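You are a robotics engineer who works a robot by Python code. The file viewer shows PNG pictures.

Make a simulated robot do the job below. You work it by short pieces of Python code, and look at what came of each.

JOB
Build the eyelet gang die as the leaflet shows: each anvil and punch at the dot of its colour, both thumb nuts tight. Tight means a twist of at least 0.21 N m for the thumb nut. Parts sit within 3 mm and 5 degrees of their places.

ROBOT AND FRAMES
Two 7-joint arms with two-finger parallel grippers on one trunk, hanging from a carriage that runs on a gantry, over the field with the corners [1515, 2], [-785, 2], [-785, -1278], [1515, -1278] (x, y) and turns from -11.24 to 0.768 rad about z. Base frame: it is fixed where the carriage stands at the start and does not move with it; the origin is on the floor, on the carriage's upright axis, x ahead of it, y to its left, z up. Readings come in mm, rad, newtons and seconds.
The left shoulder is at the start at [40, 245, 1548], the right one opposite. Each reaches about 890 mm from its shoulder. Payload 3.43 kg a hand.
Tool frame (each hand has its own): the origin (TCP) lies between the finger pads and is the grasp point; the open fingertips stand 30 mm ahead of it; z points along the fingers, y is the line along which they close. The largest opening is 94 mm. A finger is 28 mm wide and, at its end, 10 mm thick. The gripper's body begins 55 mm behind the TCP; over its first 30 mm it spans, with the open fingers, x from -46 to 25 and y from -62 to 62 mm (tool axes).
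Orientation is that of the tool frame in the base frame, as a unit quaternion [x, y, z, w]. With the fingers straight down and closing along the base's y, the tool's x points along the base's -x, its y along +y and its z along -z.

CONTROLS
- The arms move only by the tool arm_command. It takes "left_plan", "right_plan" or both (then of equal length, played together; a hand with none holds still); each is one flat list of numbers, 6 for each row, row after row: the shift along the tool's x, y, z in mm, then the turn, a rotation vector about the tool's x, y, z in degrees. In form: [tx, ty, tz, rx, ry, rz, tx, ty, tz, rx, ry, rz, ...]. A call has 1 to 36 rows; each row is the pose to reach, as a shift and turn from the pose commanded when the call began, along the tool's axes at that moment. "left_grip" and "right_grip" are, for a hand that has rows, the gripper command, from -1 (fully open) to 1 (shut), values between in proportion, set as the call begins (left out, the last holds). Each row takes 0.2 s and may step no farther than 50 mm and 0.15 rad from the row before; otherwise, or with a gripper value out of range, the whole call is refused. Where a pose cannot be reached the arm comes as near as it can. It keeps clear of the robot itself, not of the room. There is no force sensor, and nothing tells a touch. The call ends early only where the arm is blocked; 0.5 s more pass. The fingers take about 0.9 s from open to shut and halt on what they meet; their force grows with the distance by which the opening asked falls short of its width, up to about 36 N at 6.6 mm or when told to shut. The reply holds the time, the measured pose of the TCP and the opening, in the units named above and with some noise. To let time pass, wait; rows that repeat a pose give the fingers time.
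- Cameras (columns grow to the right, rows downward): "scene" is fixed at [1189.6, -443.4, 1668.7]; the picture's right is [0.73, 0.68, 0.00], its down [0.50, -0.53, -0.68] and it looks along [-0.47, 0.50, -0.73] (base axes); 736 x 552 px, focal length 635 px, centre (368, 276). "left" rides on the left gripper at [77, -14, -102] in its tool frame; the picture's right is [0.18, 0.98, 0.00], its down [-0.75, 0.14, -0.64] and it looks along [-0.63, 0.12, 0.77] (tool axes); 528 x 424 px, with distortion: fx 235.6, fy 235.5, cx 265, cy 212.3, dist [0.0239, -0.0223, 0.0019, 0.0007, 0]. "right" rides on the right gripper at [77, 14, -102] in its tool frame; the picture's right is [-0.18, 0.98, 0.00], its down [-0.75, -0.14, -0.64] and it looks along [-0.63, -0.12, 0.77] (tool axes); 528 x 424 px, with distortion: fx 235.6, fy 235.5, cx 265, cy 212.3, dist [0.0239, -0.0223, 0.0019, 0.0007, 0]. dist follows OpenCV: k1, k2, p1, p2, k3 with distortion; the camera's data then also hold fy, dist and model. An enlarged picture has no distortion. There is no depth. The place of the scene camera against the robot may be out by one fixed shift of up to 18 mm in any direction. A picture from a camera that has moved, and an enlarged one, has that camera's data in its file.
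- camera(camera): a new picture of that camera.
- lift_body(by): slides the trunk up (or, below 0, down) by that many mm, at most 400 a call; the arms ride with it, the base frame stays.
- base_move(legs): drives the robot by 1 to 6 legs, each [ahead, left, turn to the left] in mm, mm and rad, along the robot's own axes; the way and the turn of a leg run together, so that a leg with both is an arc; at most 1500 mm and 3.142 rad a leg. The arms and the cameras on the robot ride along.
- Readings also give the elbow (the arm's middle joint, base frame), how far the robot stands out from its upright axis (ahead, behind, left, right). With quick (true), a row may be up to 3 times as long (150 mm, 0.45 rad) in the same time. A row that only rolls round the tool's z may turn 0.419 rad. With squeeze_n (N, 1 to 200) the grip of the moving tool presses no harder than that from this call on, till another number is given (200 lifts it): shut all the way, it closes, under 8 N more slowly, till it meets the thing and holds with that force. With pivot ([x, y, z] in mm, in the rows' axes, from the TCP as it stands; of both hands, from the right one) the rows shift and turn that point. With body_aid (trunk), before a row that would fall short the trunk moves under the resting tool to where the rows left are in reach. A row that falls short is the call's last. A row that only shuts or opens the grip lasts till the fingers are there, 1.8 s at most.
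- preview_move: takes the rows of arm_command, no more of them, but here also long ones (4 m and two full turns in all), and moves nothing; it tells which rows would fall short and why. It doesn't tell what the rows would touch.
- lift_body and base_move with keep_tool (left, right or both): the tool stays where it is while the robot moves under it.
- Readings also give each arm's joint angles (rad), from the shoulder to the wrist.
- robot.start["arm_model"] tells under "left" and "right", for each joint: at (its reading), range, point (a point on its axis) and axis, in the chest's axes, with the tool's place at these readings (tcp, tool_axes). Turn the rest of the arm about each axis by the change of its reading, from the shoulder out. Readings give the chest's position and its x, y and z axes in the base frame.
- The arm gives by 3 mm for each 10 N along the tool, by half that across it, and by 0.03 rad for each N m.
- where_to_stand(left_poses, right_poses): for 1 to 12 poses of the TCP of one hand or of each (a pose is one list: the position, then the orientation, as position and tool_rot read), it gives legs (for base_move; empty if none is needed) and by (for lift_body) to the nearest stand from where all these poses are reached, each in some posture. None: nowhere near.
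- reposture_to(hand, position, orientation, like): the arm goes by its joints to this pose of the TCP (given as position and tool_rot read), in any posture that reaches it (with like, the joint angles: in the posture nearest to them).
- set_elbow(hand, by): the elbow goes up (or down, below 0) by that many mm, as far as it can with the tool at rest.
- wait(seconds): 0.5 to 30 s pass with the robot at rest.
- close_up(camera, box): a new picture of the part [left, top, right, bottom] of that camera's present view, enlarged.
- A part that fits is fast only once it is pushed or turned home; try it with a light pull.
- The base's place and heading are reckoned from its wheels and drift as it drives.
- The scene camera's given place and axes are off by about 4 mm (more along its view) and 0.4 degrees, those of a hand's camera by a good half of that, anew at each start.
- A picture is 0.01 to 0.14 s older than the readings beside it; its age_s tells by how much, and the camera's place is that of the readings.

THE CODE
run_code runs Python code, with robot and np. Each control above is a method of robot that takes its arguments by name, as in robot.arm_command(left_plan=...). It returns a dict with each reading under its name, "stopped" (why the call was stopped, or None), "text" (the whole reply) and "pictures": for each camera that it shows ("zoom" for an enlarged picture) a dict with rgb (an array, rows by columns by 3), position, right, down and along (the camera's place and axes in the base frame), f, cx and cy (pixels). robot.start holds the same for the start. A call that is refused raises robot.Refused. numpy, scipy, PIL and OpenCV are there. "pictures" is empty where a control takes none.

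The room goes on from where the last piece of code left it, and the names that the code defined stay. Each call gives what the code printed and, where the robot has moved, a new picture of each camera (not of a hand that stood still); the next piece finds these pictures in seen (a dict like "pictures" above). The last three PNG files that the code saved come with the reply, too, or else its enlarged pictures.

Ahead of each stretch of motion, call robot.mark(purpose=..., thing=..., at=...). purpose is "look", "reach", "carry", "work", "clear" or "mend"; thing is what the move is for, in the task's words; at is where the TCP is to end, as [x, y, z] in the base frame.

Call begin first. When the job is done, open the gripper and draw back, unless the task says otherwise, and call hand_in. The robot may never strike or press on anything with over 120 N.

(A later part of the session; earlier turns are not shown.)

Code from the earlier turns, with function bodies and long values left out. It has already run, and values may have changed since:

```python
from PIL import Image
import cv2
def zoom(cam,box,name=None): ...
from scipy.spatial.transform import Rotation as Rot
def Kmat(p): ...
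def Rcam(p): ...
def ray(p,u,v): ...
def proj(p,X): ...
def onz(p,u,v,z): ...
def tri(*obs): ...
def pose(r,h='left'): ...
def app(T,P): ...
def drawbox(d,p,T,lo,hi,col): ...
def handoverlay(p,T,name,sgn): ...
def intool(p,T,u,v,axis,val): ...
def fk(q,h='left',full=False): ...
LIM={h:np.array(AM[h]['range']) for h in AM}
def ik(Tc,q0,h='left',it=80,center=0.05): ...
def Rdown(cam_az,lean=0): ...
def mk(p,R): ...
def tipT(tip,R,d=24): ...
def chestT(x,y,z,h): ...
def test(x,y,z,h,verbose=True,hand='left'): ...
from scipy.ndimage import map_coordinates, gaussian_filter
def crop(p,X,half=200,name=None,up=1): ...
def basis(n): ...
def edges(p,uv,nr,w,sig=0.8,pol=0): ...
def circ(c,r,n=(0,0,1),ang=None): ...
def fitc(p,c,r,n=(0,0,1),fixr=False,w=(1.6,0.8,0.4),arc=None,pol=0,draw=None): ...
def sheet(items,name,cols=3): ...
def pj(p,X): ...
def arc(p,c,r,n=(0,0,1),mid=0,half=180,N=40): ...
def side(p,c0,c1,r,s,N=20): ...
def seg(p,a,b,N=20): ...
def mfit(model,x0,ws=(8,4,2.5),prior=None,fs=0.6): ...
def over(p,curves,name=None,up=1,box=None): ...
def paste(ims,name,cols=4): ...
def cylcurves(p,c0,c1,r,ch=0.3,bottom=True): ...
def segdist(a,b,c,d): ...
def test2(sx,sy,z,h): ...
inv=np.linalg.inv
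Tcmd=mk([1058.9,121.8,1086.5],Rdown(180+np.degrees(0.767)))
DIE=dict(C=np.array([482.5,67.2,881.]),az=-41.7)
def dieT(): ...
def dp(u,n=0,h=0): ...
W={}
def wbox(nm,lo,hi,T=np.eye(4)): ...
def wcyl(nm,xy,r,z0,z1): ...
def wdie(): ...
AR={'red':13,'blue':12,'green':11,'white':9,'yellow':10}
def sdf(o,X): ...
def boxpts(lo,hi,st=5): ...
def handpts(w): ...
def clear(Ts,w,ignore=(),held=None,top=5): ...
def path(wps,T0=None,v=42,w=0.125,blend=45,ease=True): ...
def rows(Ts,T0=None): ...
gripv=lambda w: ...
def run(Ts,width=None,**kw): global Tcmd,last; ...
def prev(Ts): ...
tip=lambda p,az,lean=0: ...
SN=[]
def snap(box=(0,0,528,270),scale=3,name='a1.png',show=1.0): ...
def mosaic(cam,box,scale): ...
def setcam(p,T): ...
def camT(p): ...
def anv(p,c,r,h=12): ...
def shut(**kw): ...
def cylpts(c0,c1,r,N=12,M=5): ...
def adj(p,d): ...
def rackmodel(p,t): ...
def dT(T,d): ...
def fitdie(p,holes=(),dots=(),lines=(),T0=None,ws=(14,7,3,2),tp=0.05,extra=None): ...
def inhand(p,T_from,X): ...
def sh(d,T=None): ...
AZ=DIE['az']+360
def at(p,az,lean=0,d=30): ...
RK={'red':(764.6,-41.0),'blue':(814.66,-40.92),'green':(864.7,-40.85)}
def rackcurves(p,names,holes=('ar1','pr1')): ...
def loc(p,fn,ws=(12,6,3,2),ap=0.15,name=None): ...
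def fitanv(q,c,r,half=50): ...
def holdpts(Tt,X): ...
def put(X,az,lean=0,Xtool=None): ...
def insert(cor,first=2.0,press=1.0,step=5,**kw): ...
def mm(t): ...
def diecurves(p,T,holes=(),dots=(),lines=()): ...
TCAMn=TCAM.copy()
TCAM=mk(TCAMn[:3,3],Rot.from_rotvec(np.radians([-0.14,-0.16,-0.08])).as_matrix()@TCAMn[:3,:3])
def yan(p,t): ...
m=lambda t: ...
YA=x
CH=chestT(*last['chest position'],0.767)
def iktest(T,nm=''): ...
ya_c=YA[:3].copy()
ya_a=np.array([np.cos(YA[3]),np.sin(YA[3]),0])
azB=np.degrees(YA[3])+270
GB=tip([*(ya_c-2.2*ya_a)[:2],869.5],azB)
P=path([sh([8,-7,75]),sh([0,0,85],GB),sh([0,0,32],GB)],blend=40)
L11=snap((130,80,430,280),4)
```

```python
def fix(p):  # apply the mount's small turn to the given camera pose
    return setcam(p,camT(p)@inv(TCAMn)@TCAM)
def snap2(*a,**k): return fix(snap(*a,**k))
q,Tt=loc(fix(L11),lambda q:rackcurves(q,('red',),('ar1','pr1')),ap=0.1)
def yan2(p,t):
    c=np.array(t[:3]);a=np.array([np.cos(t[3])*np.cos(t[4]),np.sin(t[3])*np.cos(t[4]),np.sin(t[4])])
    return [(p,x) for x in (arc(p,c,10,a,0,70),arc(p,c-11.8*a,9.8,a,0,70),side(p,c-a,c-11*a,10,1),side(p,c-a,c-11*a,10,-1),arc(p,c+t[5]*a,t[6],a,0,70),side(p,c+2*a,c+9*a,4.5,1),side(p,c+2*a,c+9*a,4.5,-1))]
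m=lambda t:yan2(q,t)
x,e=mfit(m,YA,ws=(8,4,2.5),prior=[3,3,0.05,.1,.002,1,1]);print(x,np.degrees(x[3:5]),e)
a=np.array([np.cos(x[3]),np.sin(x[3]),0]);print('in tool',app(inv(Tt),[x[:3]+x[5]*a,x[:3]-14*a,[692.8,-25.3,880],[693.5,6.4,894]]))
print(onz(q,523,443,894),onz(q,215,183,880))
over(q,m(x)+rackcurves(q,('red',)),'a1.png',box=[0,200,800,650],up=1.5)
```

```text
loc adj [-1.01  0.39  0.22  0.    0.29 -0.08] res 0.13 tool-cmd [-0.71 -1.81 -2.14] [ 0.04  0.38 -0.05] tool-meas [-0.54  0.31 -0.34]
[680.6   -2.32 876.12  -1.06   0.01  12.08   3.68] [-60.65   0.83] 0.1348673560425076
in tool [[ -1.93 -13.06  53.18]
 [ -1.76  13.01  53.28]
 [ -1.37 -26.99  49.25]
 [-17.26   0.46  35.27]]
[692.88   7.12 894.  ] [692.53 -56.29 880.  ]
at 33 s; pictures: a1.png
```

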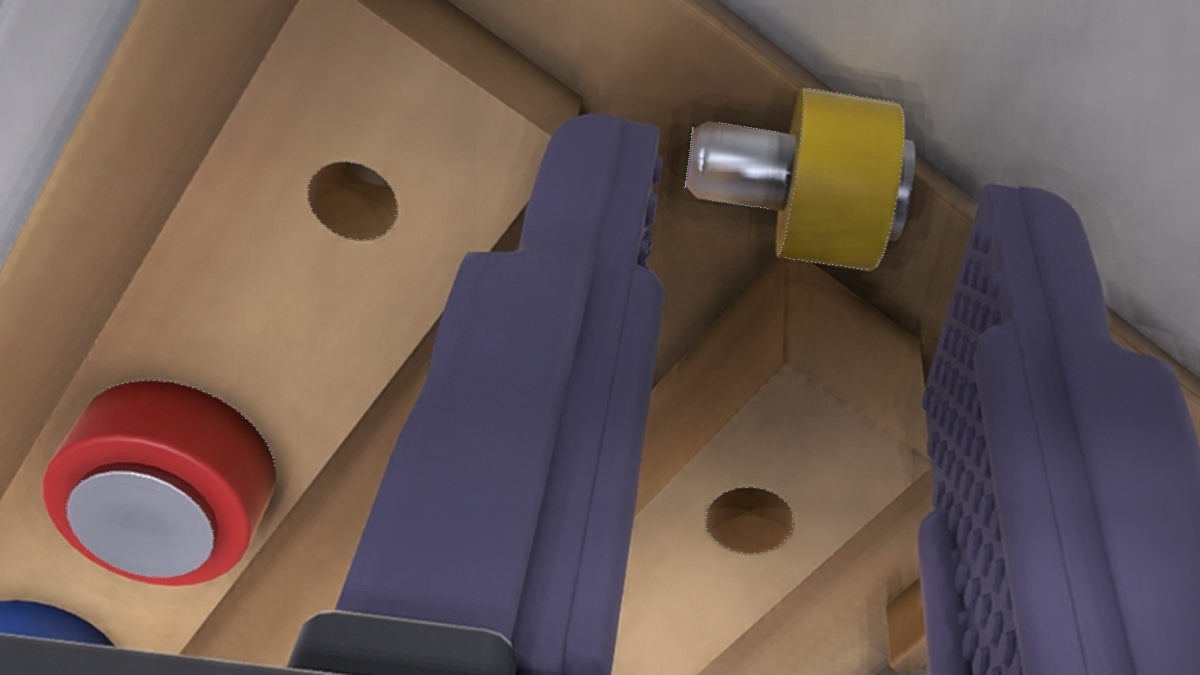

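```python
YA=x.copy()
def target(Tt,Tdes,k=0.5):
    """command for the true pose Tdes, with part k of the present tracking error taken off"""
    T=Tdes.copy();T[:3,3]-=k*(Tt[:3,3]-Tcmd[:3,3]);return T
Tdes=mk(app(Tt,[-1.8,1.3,29.8])[0],GB[:3,:3]);print(Tdes[:3,3],GB[:3,3])
G=target(Tt,Tdes,0.6)
run([sh([0,0,20],G),sh([0,0,9],G),sh([0,0,2.5],G),G]);shut(squeeze_n=25)
L12=snap2((130,100,340,270),4,name=None)
q,Tt=loc(L12,lambda q:rackcurves(q,('red',),('ar1','pr1')),ap=0.1)
m=lambda t:yan2(q,t)
x,e=mfit(m,YA,ws=(10,5,2.5),prior=[3,3,0.1,.1,.002,.01,.01]);print(x,np.degrees(x[3:5]),e)
a=np.array([np.cos(x[3]),np.sin(x[3]),0]);print('in tool',app(inv(Tt),[x[:3]+x[5]*a,x[:3],x[:3]-14*a]))
over(q,m(x)+rackcurves(q,('red',)),'a1.png',up=1.3)
```

```text
[679.6   -0.36 899.56] [679.57  -0.57 899.5 ]
n 4 t 34.3 pos [680.6  -0.6 900.2] err [ 0.57 -1.33 -0.64] rot [0.11 0.03 0.06] w 32.6 q [-0.64  0.74 -0.04  1.67 -0.74 -0.71  0.81] chest 1547.9 None ["left joints allow a turn about the tool's z of: [4.363, -3.142]"]
n 1 t 35.7 pos [680.4   0.1 901.6] err [ 0.37 -0.63  0.76] rot [0.   0.   0.06] w 25.0 q [-0.64  0.74 -0.04  1.67 -0.75 -0.71  0.82] chest 1547.9 None ["left joints allow a turn about the tool's z of: [4.363, -3.142]"]
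loc adj [-1.01  0.23  1.05  0.05  0.43 -0.01] res 0.19 tool-cmd [-0.79 -0.89  0.51] [-0.01  0.28 -0.07] tool-meas [-1.15 -0.26 -0.25]
[679.42  -0.71 876.25  -1.06   0.01  12.08   3.68] [-60.93   0.37] 0.14855413715780114
in tool [[ -0.02 -12.7   25.08]
 [  0.01  -0.62  25.1 ]
 [  0.04  13.38  25.13]]
at 36 s; pictures: scene, left, a1.png
```

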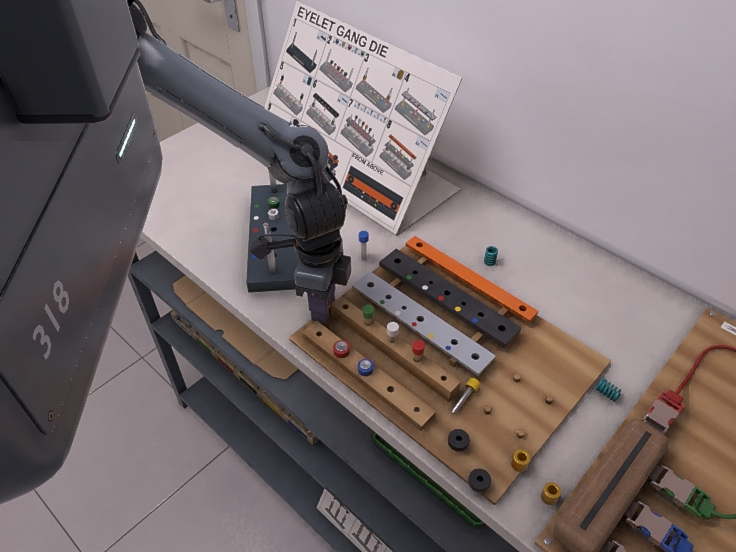

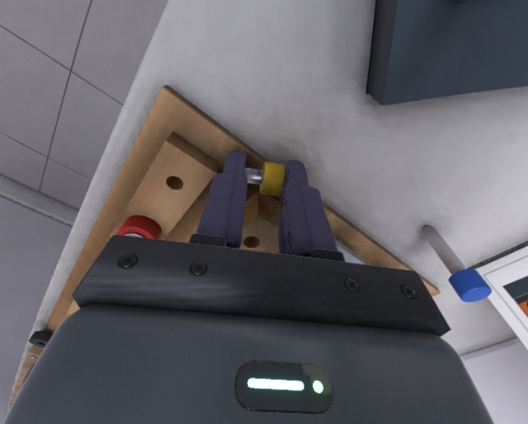

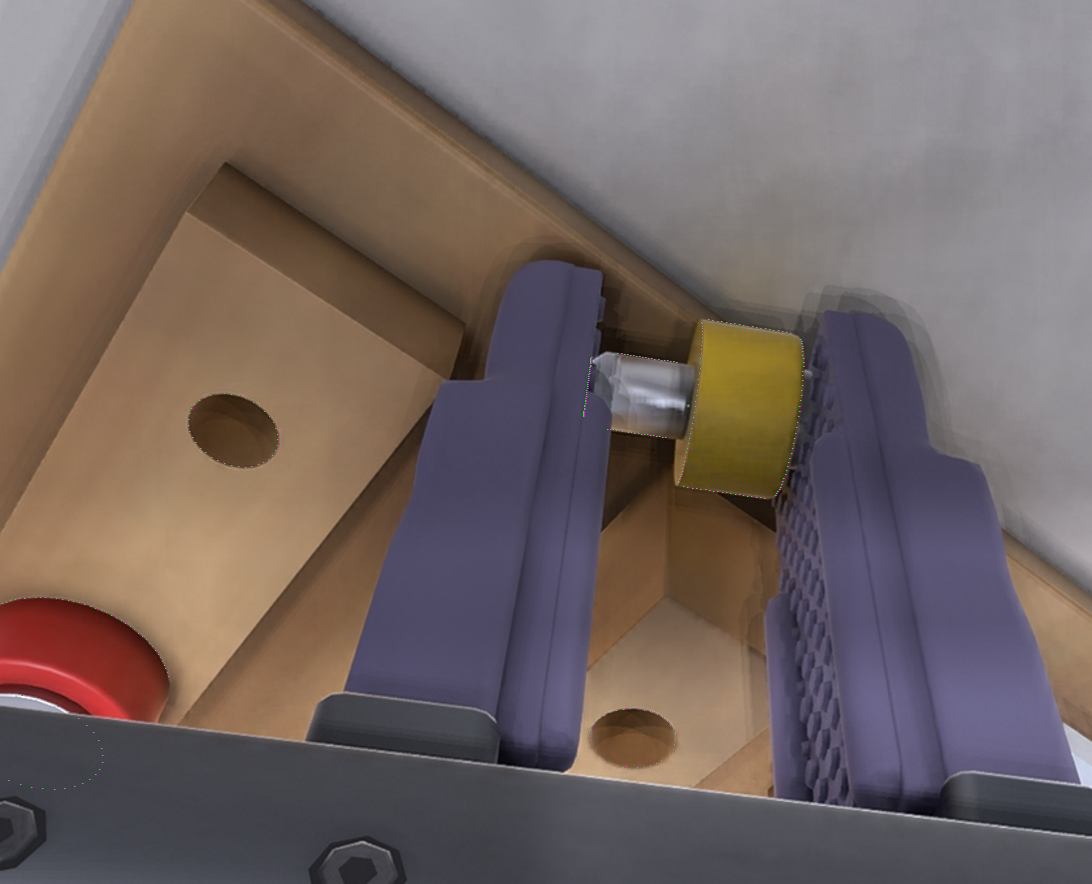

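```python
Xt=app(inv(Tt),x[:3])[0];Tfrom=camT(q);YAh=x.copy()
held=holdpts(Tt,np.r_[cylpts(x[:3],x[:3]-14*a,10),cylpts(x[:3],x[:3]+12*a,4.5)])
SD=put(dp(17,-32.3,10),AZ)
P=path([sh([-3,0,68]),tip([570,62,945],262),sh([0,0,50],SD),sh([0,0,5],SD)],blend=40);print(len(P),clear(P,25,held=held,top=7));prev(P);print(clear([SD],34))
robot.mark(purpose='carry',thing='yellow anvil',at=SD[:3,3].tolist())
run(P)
L13=snap2((120,0,330,230),3.5,name='a1.png')
```

```text
19 [(5.0, 'held', 'base', 18), (6.1, 'held', 'prack', 0), (9.1, 'fing', 'prack', 0), (10.1, 'fing', 'base', 18), (13.6, 'fing', 'arack', 0), (18.0, 'cam', 'neartip', 18), (20.6, 'held', 'tray', 0)]
preview: every row is in reach
[(5.1, 'fing', 'base', 0), (13.1, 'cam', 'neartip', 0), (28.6, 'fing', 'table', 0), (29.4, 'fing', 'a_white', 0), (32.0, 'cam', 'nearpost', 0)]
n 19 t 39.9 pos [472.2  34.1 920.1] err [ 0.98  0.67 -1.5 ] rot [-0.15 -0.07 -0.14] w 25.0 q [-0.8   0.47  0.68  1.38 -0.98 -0.57  2.07] chest 1547.0 None ["left joints allow a turn about the tool's z of: [6.109, -4.887]"]
at 40 s; pictures: scene, left, a1.png
```

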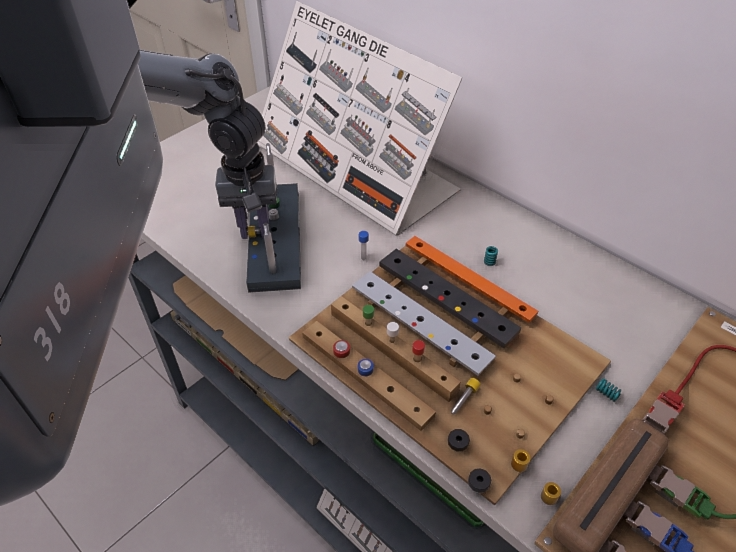

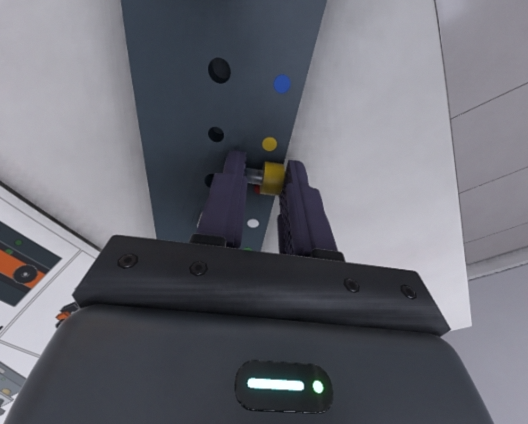

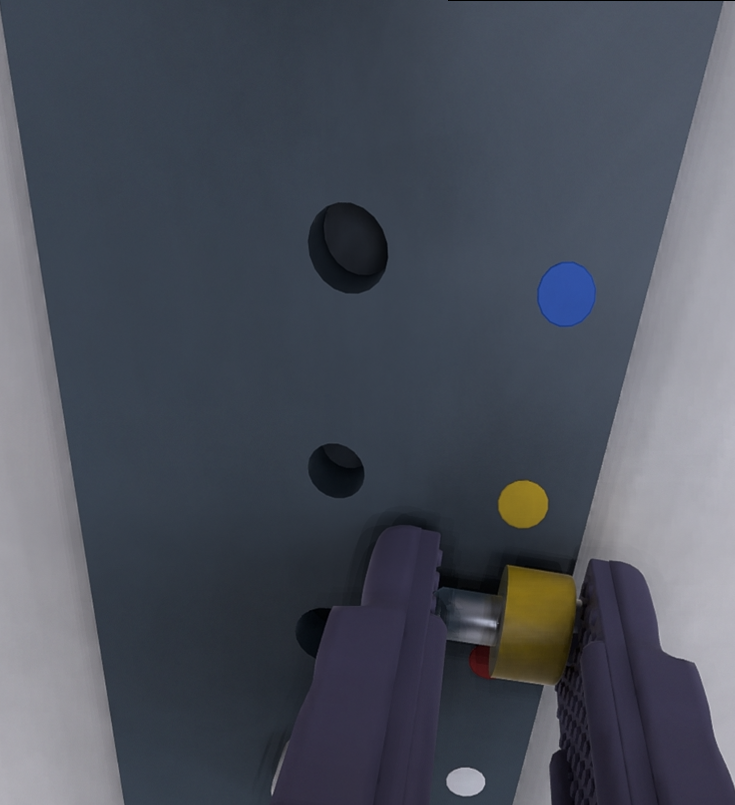

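```python
EDG=lambda a,b,s:((a,45*s,0),(b,45*s,0))
Td,cv=fitdie(L13,('yellow','blue'),('yellow','blue','white'),[EDG(30,100,-1),EDG(-30,100,1)],tp=0.1)
Xn=inhand(L13,Tfrom,YAh[:3]);d_=app(inv(Td),Xn)[0];print(d_)
cor=Td[:3,:3]@(np.array([17,-32.3,10])-d_);print(cor)
assert abs(cor[2]+5)<3
run([sh(cor*[1,1,0.6]),sh(cor+[0,0,-0.9])])
L14=snap2((150,20,330,230),3,name=None)
Td,cv=fitdie(L14,('yellow','blue'),('yellow','blue','white'),[EDG(30,90,-1)],tp=0.1)
print(app(inv(Td),inhand(L14,Tfrom,YAh[:3]))[0])
```

```text
die [480.45  69.87 881.7 ] az -41.67 tilt [0.08 0.16] res 0.08
[ 17.5  -31.46  13.51]
[-0.94 -0.29 -3.51]
n 2 t 40.7 pos [470.9  33.  917.3] err [ 0.62 -0.15  0.11] rot [-0.11  0.04 -0.14] w 25.0 q [-0.79  0.47  0.67  1.37 -0.97 -0.57  2.05] chest 1547.0 None ["left joints allow a turn about the tool's z of: [6.109, -4.887]"]
die [480.5   69.6  882.14] az -41.78 tilt [0.15 0.02] res 0.08
[ 16.99 -32.76  10.36]
at 41 s; pictures: scene, left, 194_zoom.png, 195_zoom.png, 196_zoom.png
```

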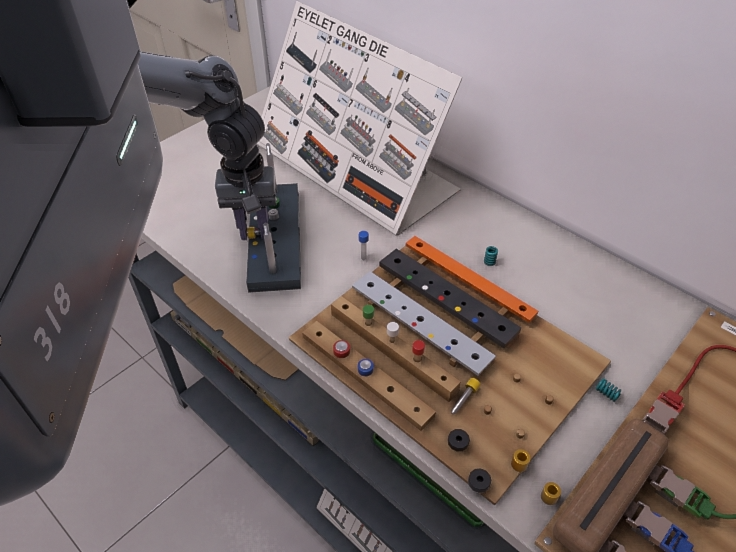

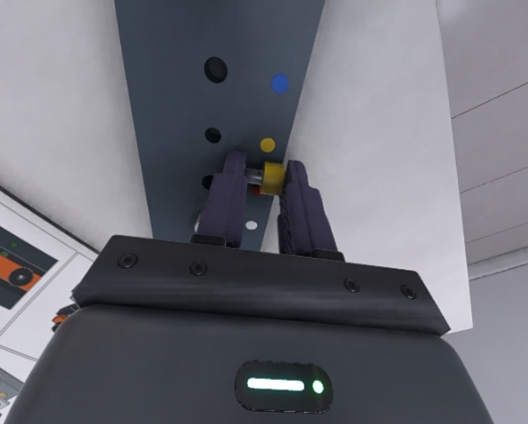

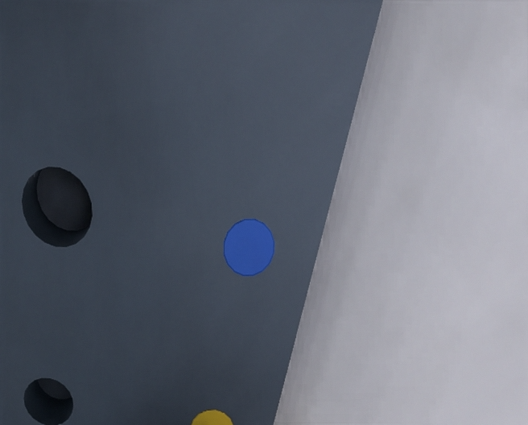

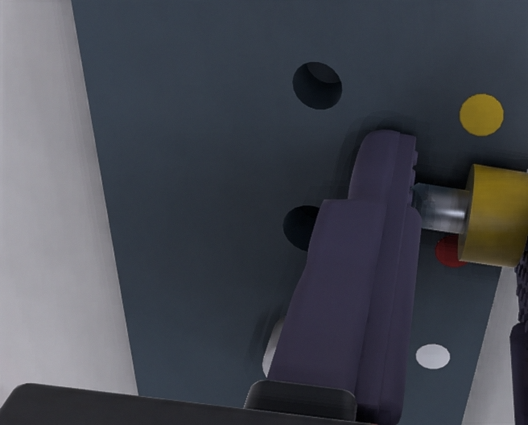

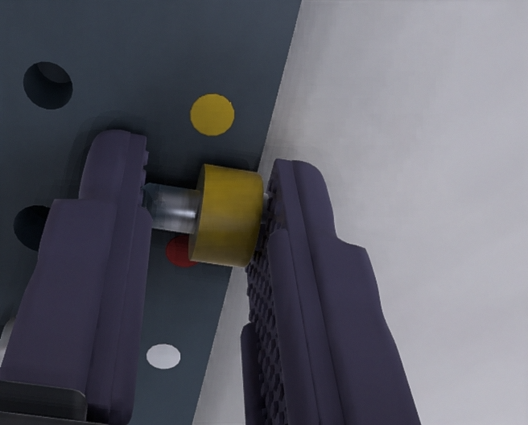

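```python
robot.mark(purpose='clear',thing='yellow anvil',at=sh([0,0,30])[:3,3].tolist())
run([Tcmd],width=36)
L15=snap2((190,50,330,230),3,name=None)
Td,cv=fitdie(L15,('yellow','blue'),('yellow','blue','white'),[EDG(30,80,-1)],tp=0.1)
def fitya(p,Td,u0,n0,ws=(10,5,2.5)):
    def m(t):
        c=app(Td,[t[0],t[1],10])[0];return yan2(p,[*c,np.arctan2(Td[1,1],Td[0,1])+t[2],0,12.08,3.6])
    x,e=mfit(m,[u0,n0,0],ws=ws);print('ya',x[:2],np.degrees(x[2]),e);return x,m(x)
x,cv2_=fitya(L15,Td,17,-32.7);over(L15,cv+cv2_,'a1.png',up=1.5)
W['ya']=('b',np.array([x[0]-10,x[1]-14,0]),np.array([x[0]+10,x[1]+12,20]),inv(dieT()))
G2=tip(dp(x[0],x[1]-11.2,2.7),AZ-90,-45)
H2=G2@mk([0,0,-20],np.eye(3))
P=path([sh([0,0,32]),tip(dp(x[0],-62,45),AZ-80,-35),H2],blend=25);print(len(P),clear(P,36,top=7));prev(P+[G2])
```

```text
n 1 t 41.4 pos [471.   33.  917.2] err [ 0.72 -0.15  0.01] rot [-0.11  0.04 -0.14] w 36.2 q [-0.79  0.47  0.67  1.37 -0.97 -0.57  2.05] chest 1547.0 None ["left joints allow a turn about the tool's z of: [6.109, -4.887]"]
die [480.43  69.59 882.33] az -41.78 tilt [0.08 0.03] res 0.08
ya [ 16.99 -32.75] 0.31295695433421544 0.13825937355955958
17 [(7.4, 'fing', 'ya', 0), (20.5, 'fing', 'base', 16), (31.1, 'fing', 'a_white', 0), (31.1, 'fing', 'table', 16), (33.4, 'cam', 'neartip', 0)]
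preview: every row is in reach
at 41 s; pictures: scene, left, a1.png
```

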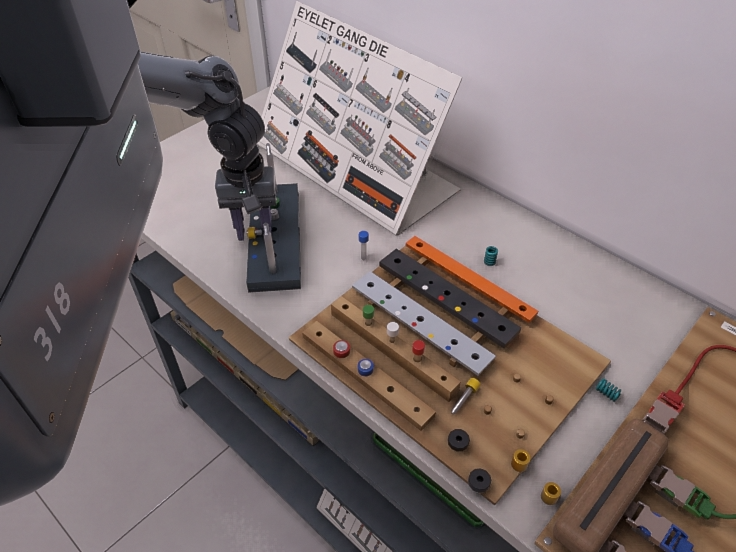

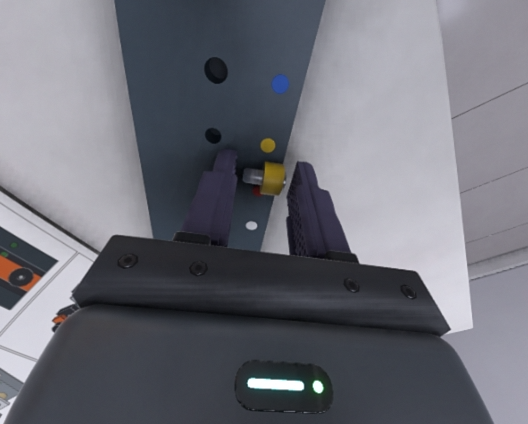

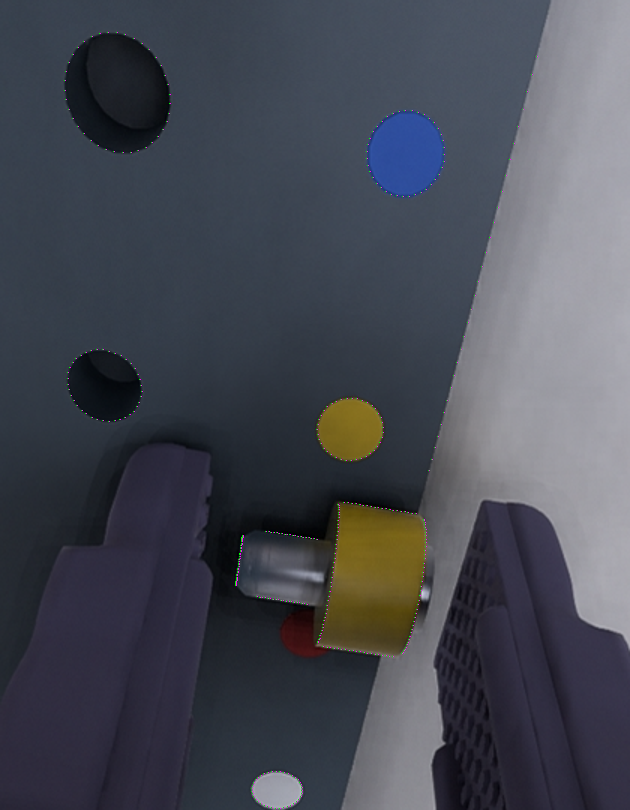

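```python
YD=x.copy()
Xt2=app(inv(G2),dp(x[0],x[1],10))[0]
Pp=path([put(dp(20,-30,45),AZ-90,-35,Xt2),put(dp(34,0,45),AZ-90,35,Xt2),put(dp(34,0,17),AZ-90,45,Xt2),put(dp(34,0,0),AZ-90,45,Xt2)],T0=G2)
print(len(Pp),clear(Pp,20,ignore=('ya',),top=6))
prev(P+[G2]+Pp)
```

```text
15 [(2.0, 'fing', 'base', 14), (25.5, 'fing', 'table', 14), (29.5, 'body', 'neartip', 8), (37.5, 'fing', 'a_white', 14), (41.5, 'body', 'nearpost', 8), (42.5, 'fing', 'nearpost', 12)]
preview: every row is in reach
at 41 s; pictures: scene
```

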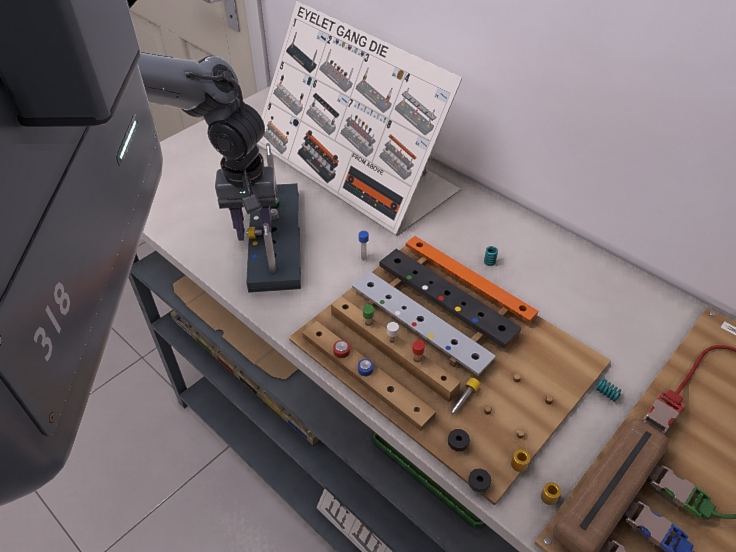

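```python
robot.mark(purpose='reach',thing='yellow anvil',at=G2[:3,3].tolist())
run(P)
L16=snap2((100,90,430,260),3.5,name='a1.png')
z=zoom('scene',[215,195,305,265],'a2.png')
```

```text
n 17 t 45.2 pos [439.1  -0.2 920.1] err [-1.21  0.94  0.54] rot [0.31 0.16 0.01] w 36.2 q [-0.9   0.33  0.71  1.05 -0.72  0.5   0.05] chest 1547.1 None ["left joints allow a turn about the tool's z of: [4.538, -3.665]"]
at 45 s; pictures: scene, left, a1.png, a2.png
```

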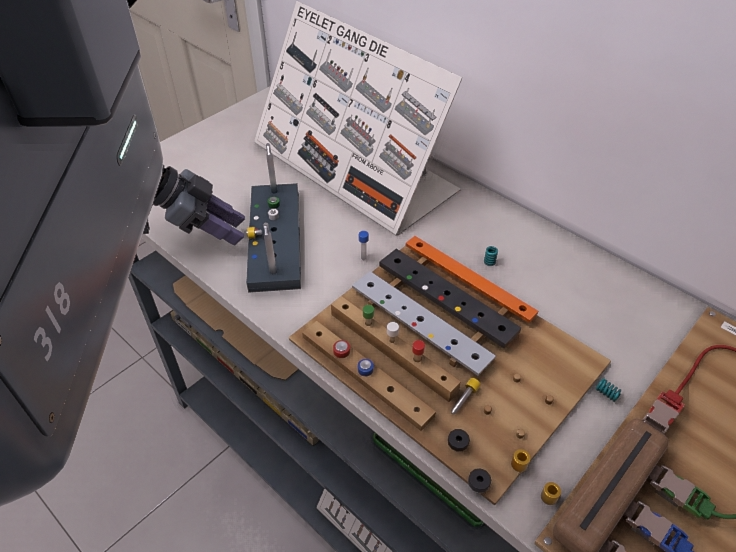

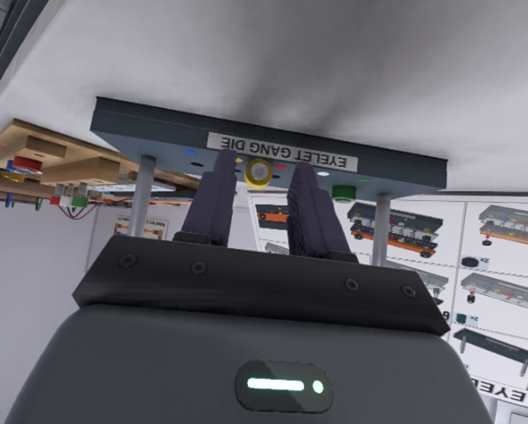

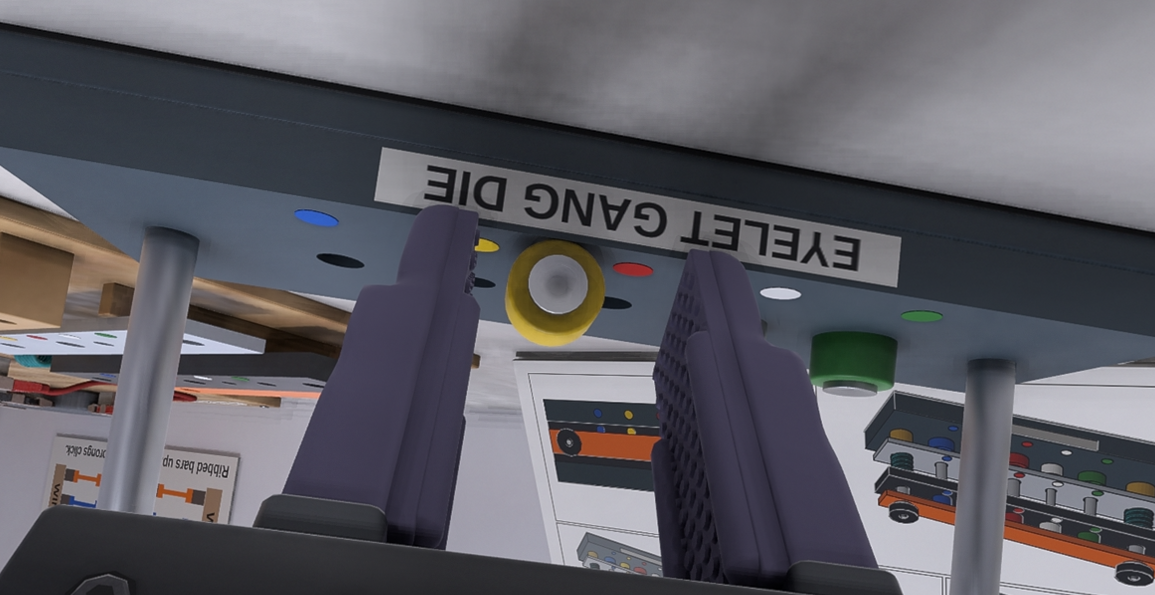

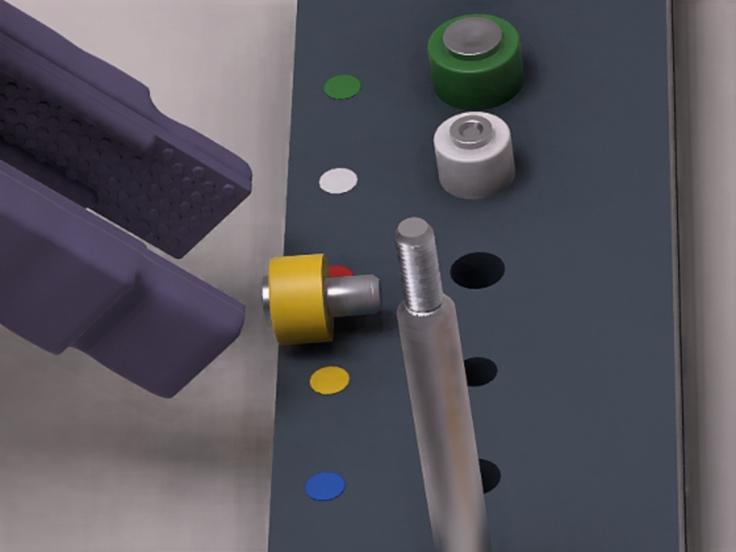

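```python
def postcurves(p,T,s,h0=3,h1=60,r=6):
    a,b=app(T,[[108*s,0,h0],[108*s,0,h1]]);return [(p,side(p,a,b,r,1)),(p,side(p,a,b,r,-1))]
def die_loc(p,holes=(),dots=(),lines=(),extra=None,ws=(10,5,3,2),ap=0.1,name=None):
    return loc(p,lambda q:diecurves(q,dieT(),holes,dots,lines)+(extra(q) if extra else []),ws=ws,ap=ap,name=name)
q,Tt=die_loc(L16,('blue',),('blue','red','white','green'),[EDG(-100,-60,-1),EDG(65,120,-1)],lambda q:postcurves(q,dieT(),1)+postcurves(q,dieT(),-1),name='a1.png')
z['Tcmd']=z['Tm']=np.eye(4)
def sceneloc(z,holes=(),dots=('blue','yellow','white','green'),lines=(),extra=None,ws=(12,6,3,2)):
    z=adj(z,SOFF) if 'SOFF' in globals() else adj(z,np.array([1.3,5.3,0.5,0,0,0]))
    fn=lambda q:diecurves(q,dieT(),holes,dots,lines)+(extra(q) if extra else [])
    x,e=mfit(lambda t:fn(adj(z,t)),np.zeros(6),ws=ws,prior=[3,3,3,.02,.02,.02]);print('scene adj',x,e);return adj(z,x),fn(adj(z,x))
zs,cvs=sceneloc(z,('red',))
cvs+=[(zs,seg(zs,*app(Tt,[[-13,s*18.1,30],[13,s*18.1,30]]))) for s in (1,-1)]+[(zs,seg(zs,*app(Tt,[[xx,s*18.1,30],[xx,s*18.1,0]]))) for s in (1,-1) for xx in (-13,13)]
over(zs,cvs,'a2.png',up=1.5)
print([intool(zs,Tt,u,v,1,18.1) for u,v in [(250,194),(180,258)]])
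```

```text
loc adj [-2.04 -0.15  0.98 -0.02  0.25  0.02] res 0.37 tool-cmd [-2.84 -0.87  0.56] [0.18 0.18 0.02] tool-meas [-1.63 -1.81  0.02]
scene adj [-1.29 -0.82 -0.29 -0.   -0.   -0.09] 0.1411219503532534
[array([-13.68,  18.1 ,  33.06]), array([12.33, 18.1 , 32.84])]
at 45 s; pictures: a1.png, a2.png
```

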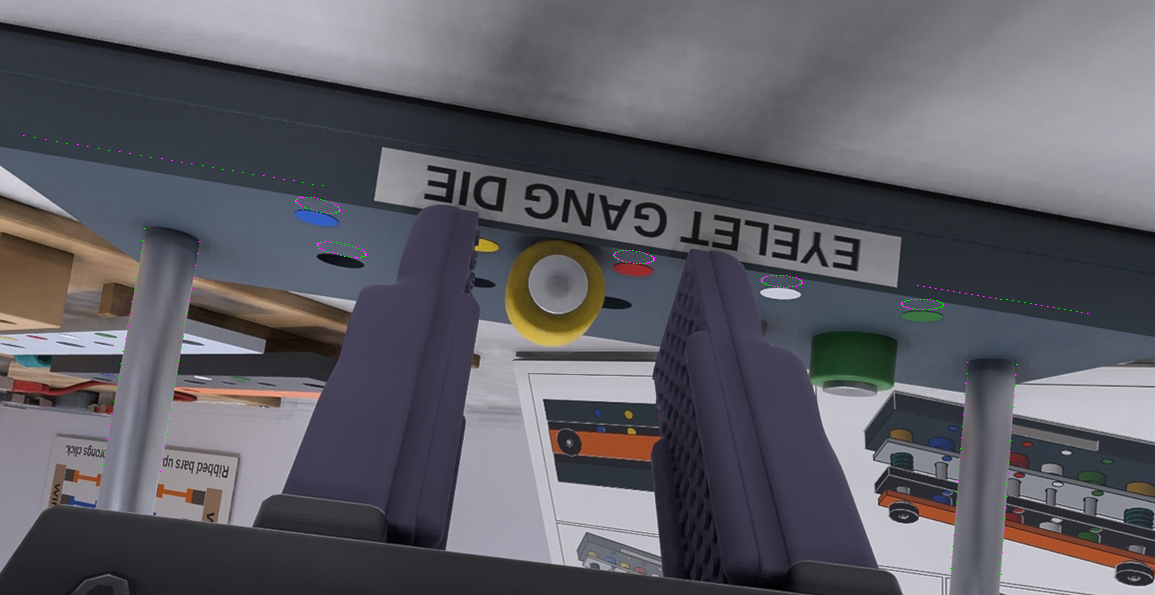

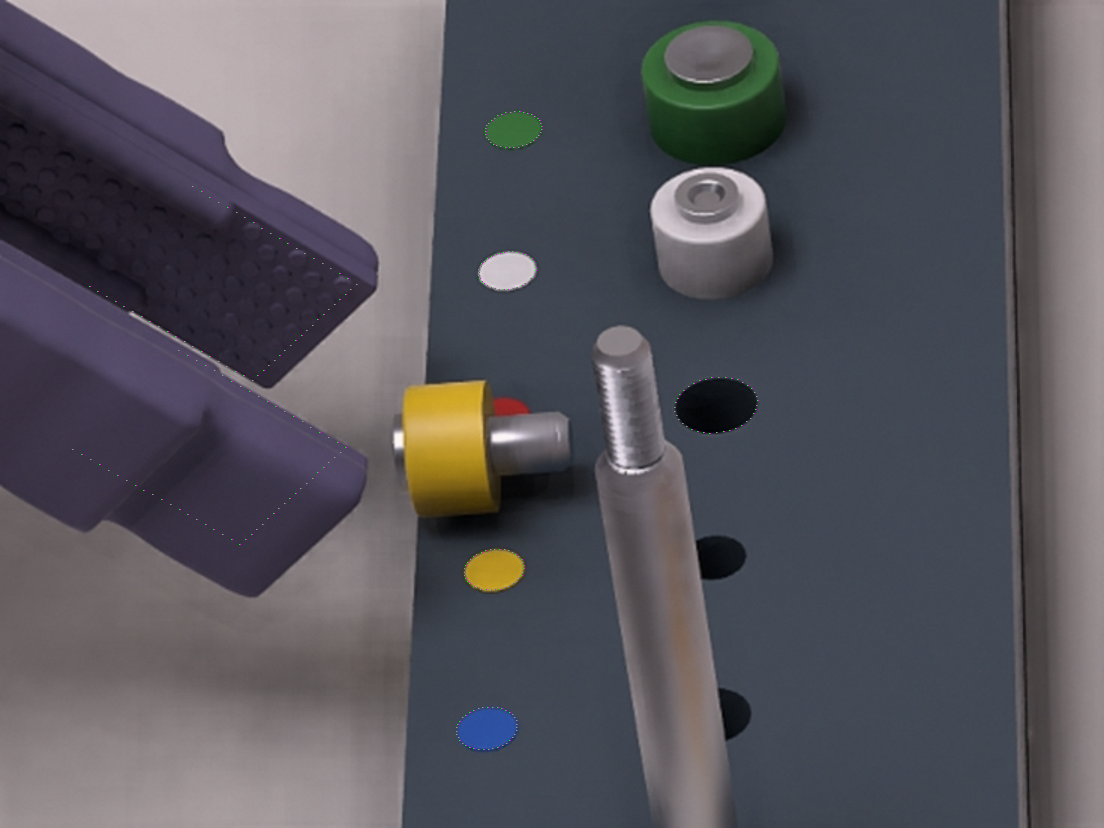

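```python
def coarse(p,curves,R=30):
    if 'grad' not in p:
        g=gaussian_filter(p['rgb'].astype(np.float32),(1.0,1.0,0));p['grad']=(np.gradient(g,axis=1),np.gradient(g,axis=0))
    gx,gy=p['grad'];H,Wd=gx.shape[:2]
    uv=np.concatenate([c for _,c in curves]);tg=np.concatenate([np.gradient(c,axis=0) for _,c in curves]);tg/=np.linalg.norm(tg,axis=1)[:,None]+1e-9
    best=(-1,0,0)
    for dy in range(-R,R+1):
        y=np.clip(np.round(uv[:,1]+dy).astype(int),0,H-1)
        for dx in range(-R,R+1):
            x_=np.clip(np.round(uv[:,0]+dx).astype(int),0,Wd-1)
            s=np.sqrt(np.linalg.norm(gx[y,x_]*tg[:,1:2]-gy[y,x_]*tg[:,0:1],axis=1)).mean()
            if s>best[0]: best=(s,dx,dy)
    return np.array(best[1:])
def loc(p,fn,ws=(6,4,2.5,2),ap=0.1,name=None,depth=160,R=24):
    s=coarse(p,fn(p),R);d0=np.r_[-Rcam(p)@np.r_[s*depth/p['f'],0],0,0,0]
    m=lambda t:fn(adj(p,t));x,e=mfit(m,d0,ws=ws,prior=[3,3,3,ap,ap,ap]);q=adj(p,x);Tt=camT(q)@inv(TCAM)
    print('loc shift',s,'adj',x,'res',round(e,2),'tool-cmd',Tt[:3,3]-p['Tcmd'][:3,3],np.degrees(Rot.from_matrix(Tt[:3,:3]@p['Tcmd'][:3,:3].T).as_rotvec()),'tool-meas',Tt[:3,3]-p['Tm'][:3,3])
    if name: over(q,m(x),name)
    return q,Tt
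def die_loc(p,holes=(),dots=(),lines=(),extra=None,**k):
    return loc(p,lambda q:diecurves(q,dieT(),holes,dots,lines)+(extra(q) if extra else []),**k)
q,Tt=die_loc(L16,('blue',),('blue','red','white','green'),[EDG(-100,-60,-1),EDG(65,120,-1)],lambda q:postcurves(q,dieT(),1)+postcurves(q,dieT(),-1),name='a1.png')
print([intool(zs,Tt,u,v,1,18.1) for u,v in [(250,194),(180,258)]])
print([intool(q,Tt,u,v,1,18.1) for u,v in [(691,250),(654,380)]])
```

```text
loc shift [-10  10] adj [-1.96 -0.23 -1.7  -0.02  0.27  0.04] res 0.18 tool-cmd [-2.8  -0.93 -2.15] [0.18 0.2  0.04] tool-meas [-1.59 -1.87 -2.7 ]
[array([-15.67,  18.1 ,  31.12]), array([10.34, 18.1 , 30.91])]
[array([14.52, 18.1 , 25.42]), array([-11.96,  18.1 ,  23.45])]
at 45 s; pictures: a1.png
```

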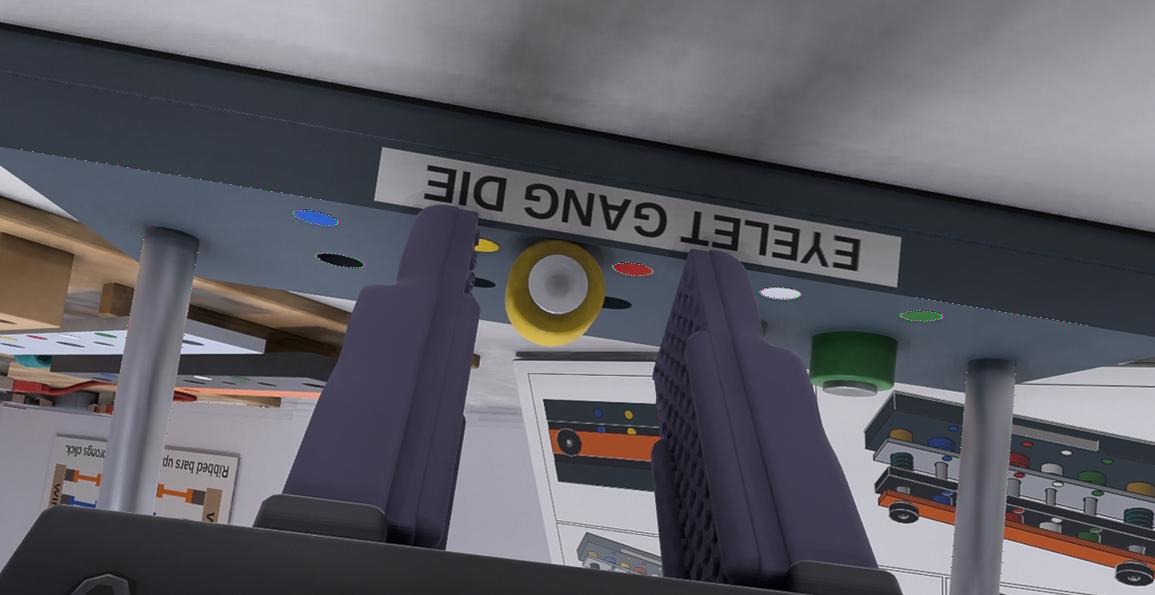

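```python
zf=setcam(zoom('left',[270,145,340,215]),camT(q))
Image.fromarray(cv2.resize(zf['rgb'],None,fx=1.6,fy=1.6,interpolation=cv2.INTER_CUBIC)).save('a1.png')
cs=crop(zs,(200,215),90,up=5);cs['rgb']=(np.clip((cs['rgb']/255.)**0.6,0,1)*255).astype(np.uint8);Image.fromarray(cs['rgb']).save('a2.png')
for a_,b_ in (((250,194),(654,380)),((180,258),(691,250))):
    X,e=tri((zs,*a_),(q,*b_));print(app(inv(Tt),X),e)
```

```text
[[-16.08  19.05  30.64]] [1.1, 1.1]
[[11.48 19.63 31.66]] [0.03, 0.03]
at 45 s; pictures: a1.png, a2.png
```

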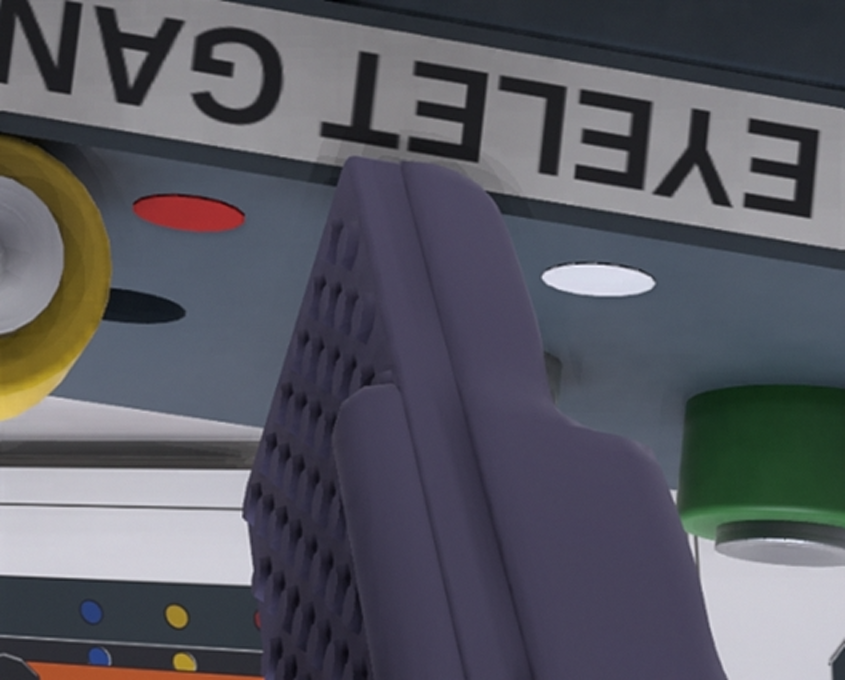

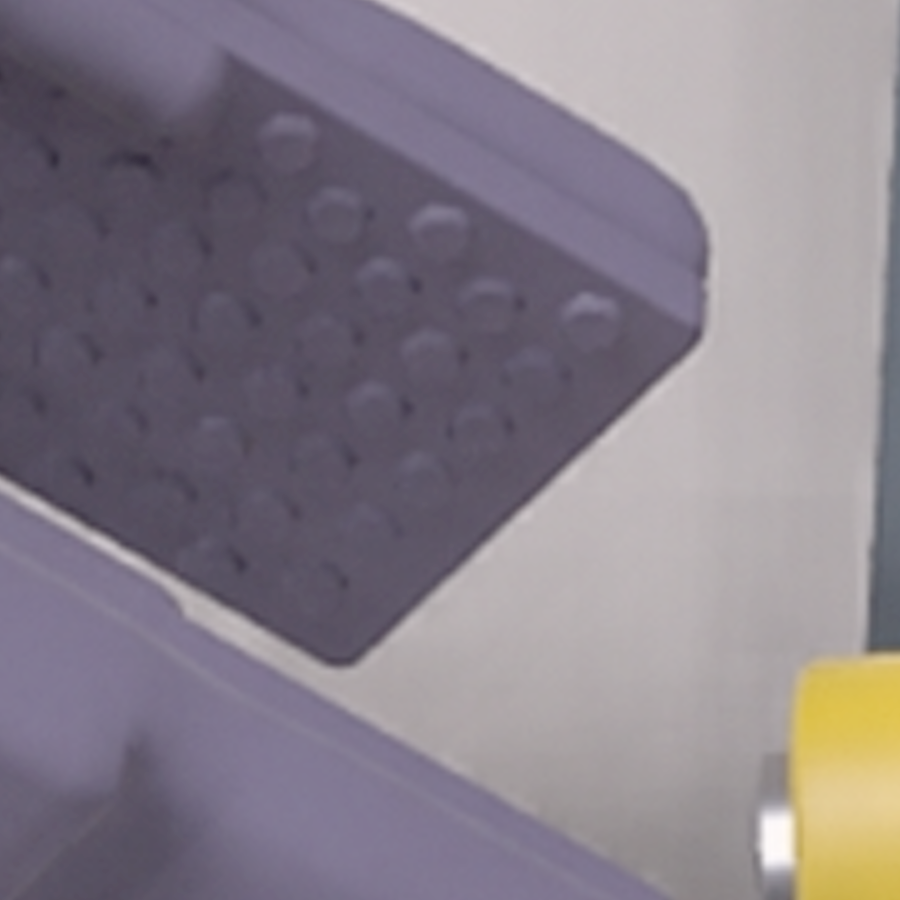

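```python
for a_,b_ in (((703,334),(243/1.6,516/1.6)),((343,672),(347/1.6,154/1.6))):
    X,e=tri((cs,*a_),(zf,*b_));print(app(inv(Tt),X),e,app(inv(pose(last)),X),app(inv(dieT()),X))
print(zf['f'],zf['cx'],zf['cy'],proj(zf,dp(-34,-33,0.23))*1.6,proj(zf,dp(0,-33,0.23))*1.6)
print(app(inv(dieT()),zs['position']))
```

```text
[[-16.24  19.05  30.74]] [0.65, 0.65] [[-12.51  18.99  30.95]] [[ -3.6  -48.65  25.74]]
[[11.85 19.35 31.56]] [0.0, 0.0] [[15.58 19.25 31.7 ]] [[ -3.98 -67.94   5.3 ]]
1430.7 21.7 408.6 [596.92 279.44] [187.24 213.06]
[[867.37  93.78 787.41]]
at 45 s; pictures: none, as the robot has not moved
```

```python
TCAM[:3,3]=[79.0,-13.55,-102.3];TCAMn[:3,3]=[77,-13.7,-100.9]
DIE['C']=np.array([482.1,67.8,882.6]);wdie();wcyl('a_white',dp(-34),9,882.6,896.6);wcyl('a_green',dp(-68),11,882.6,896.6)
RS=np.array([-0.5,-1.3,1.5])
for k_,o in list(W.items()):
    if k_ in('base','ya','a_white','a_green','leaflet','wall') or 'post' in k_ or 'tip' in k_: continue
    W[k_]=('b',o[1]+RS,o[2]+RS,o[3]) if o[0]=='b' else ('c',o[1]+RS[:2],o[2],o[3]+RS[2],o[4]+RS[2])
def rackcurves(p,names,holes=('ar1','pr1')):
    L=[]
    for nm in names:
        c=np.array([*RK[nm],880.])+RS;L+=[arc(p,c,AR[nm],mid=0,half=60),arc(p,c+[0,0,13.85],AR[nm]-4)]
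    for h in holes:
        c,rr={'ar1':((714.6,-41.1,880),5.12),'pr1':((714.6,18.8,894),5.6),'ar5':((914.7,-40.8,880),4.62),'ar4':((864.7,-40.85,880),5.6),'pr2':((914.5,19.1,894),4.65)}[h];L.append(arc(p,np.array(c,float)+RS,rr))
    return [(p,x) for x in L]
side_ex=lambda q:postcurves(q,dieT(),1)+postcurves(q,dieT(),-1)
q,Tt=die_loc(fix(SN[-1]),('blue',),('blue','red','white','green'),[EDG(-100,-60,-1),EDG(65,120,-1)],side_ex)
G2=tip(dp(YD[0],YD[1]-11.3,3.0),AZ-90+np.degrees(YD[2]),-45)
G=target(Tt,G2,0.6);bk=lambda T,d:T@mk([0,0,-d],np.eye(3))
run([bk(G,11),bk(G,3.5),G])
L17=snap2((100,90,430,260),3,name=None)
q,Tt=die_loc(L17,('blue',),('blue','white','green'),[EDG(-100,-60,-1),EDG(65,120,-1)],side_ex,name='a1.png')
print('tip',app(inv(dieT()),app(Tt,[[0,0,30],[14,0,30],[-14,0,30]])))
z=zoom('scene',[215,195,305,265],'a2.png')
```

```text
loc shift [3 3] adj [ 1.36 -0.04 -0.17 -0.02  0.27  0.04] res 0.18 tool-cmd [ 0.36 -0.69 -0.28] [0.18 0.2  0.04] tool-meas [ 1.56 -1.63 -0.82]
n 3 t 46.1 pos [451.1   8.5 906.5] err [-0.04  0.34 -0.48] rot [ 0.17  0.1  -0.25] w 36.2 q [-0.85  0.35  0.69  1.01 -0.71  0.49  0.05] chest 1547.0 None ["left joints allow a turn about the tool's z of: [4.712, -4.014]"]
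loc shift [ 3 -1] adj [ 0.69 -0.34  0.83 -0.06  0.17 -0.01] res 0.16 tool-cmd [-0.64 -0.91 -0.69] [ 0.13  0.21 -0.28] tool-meas [-0.61 -1.25 -0.22]
tip [[ 16.69 -45.01   2.45]
 [ 16.66 -54.92  -7.44]
 [ 16.73 -35.1   12.35]]
at 46 s; pictures: scene, left, a1.png, a2.png
```

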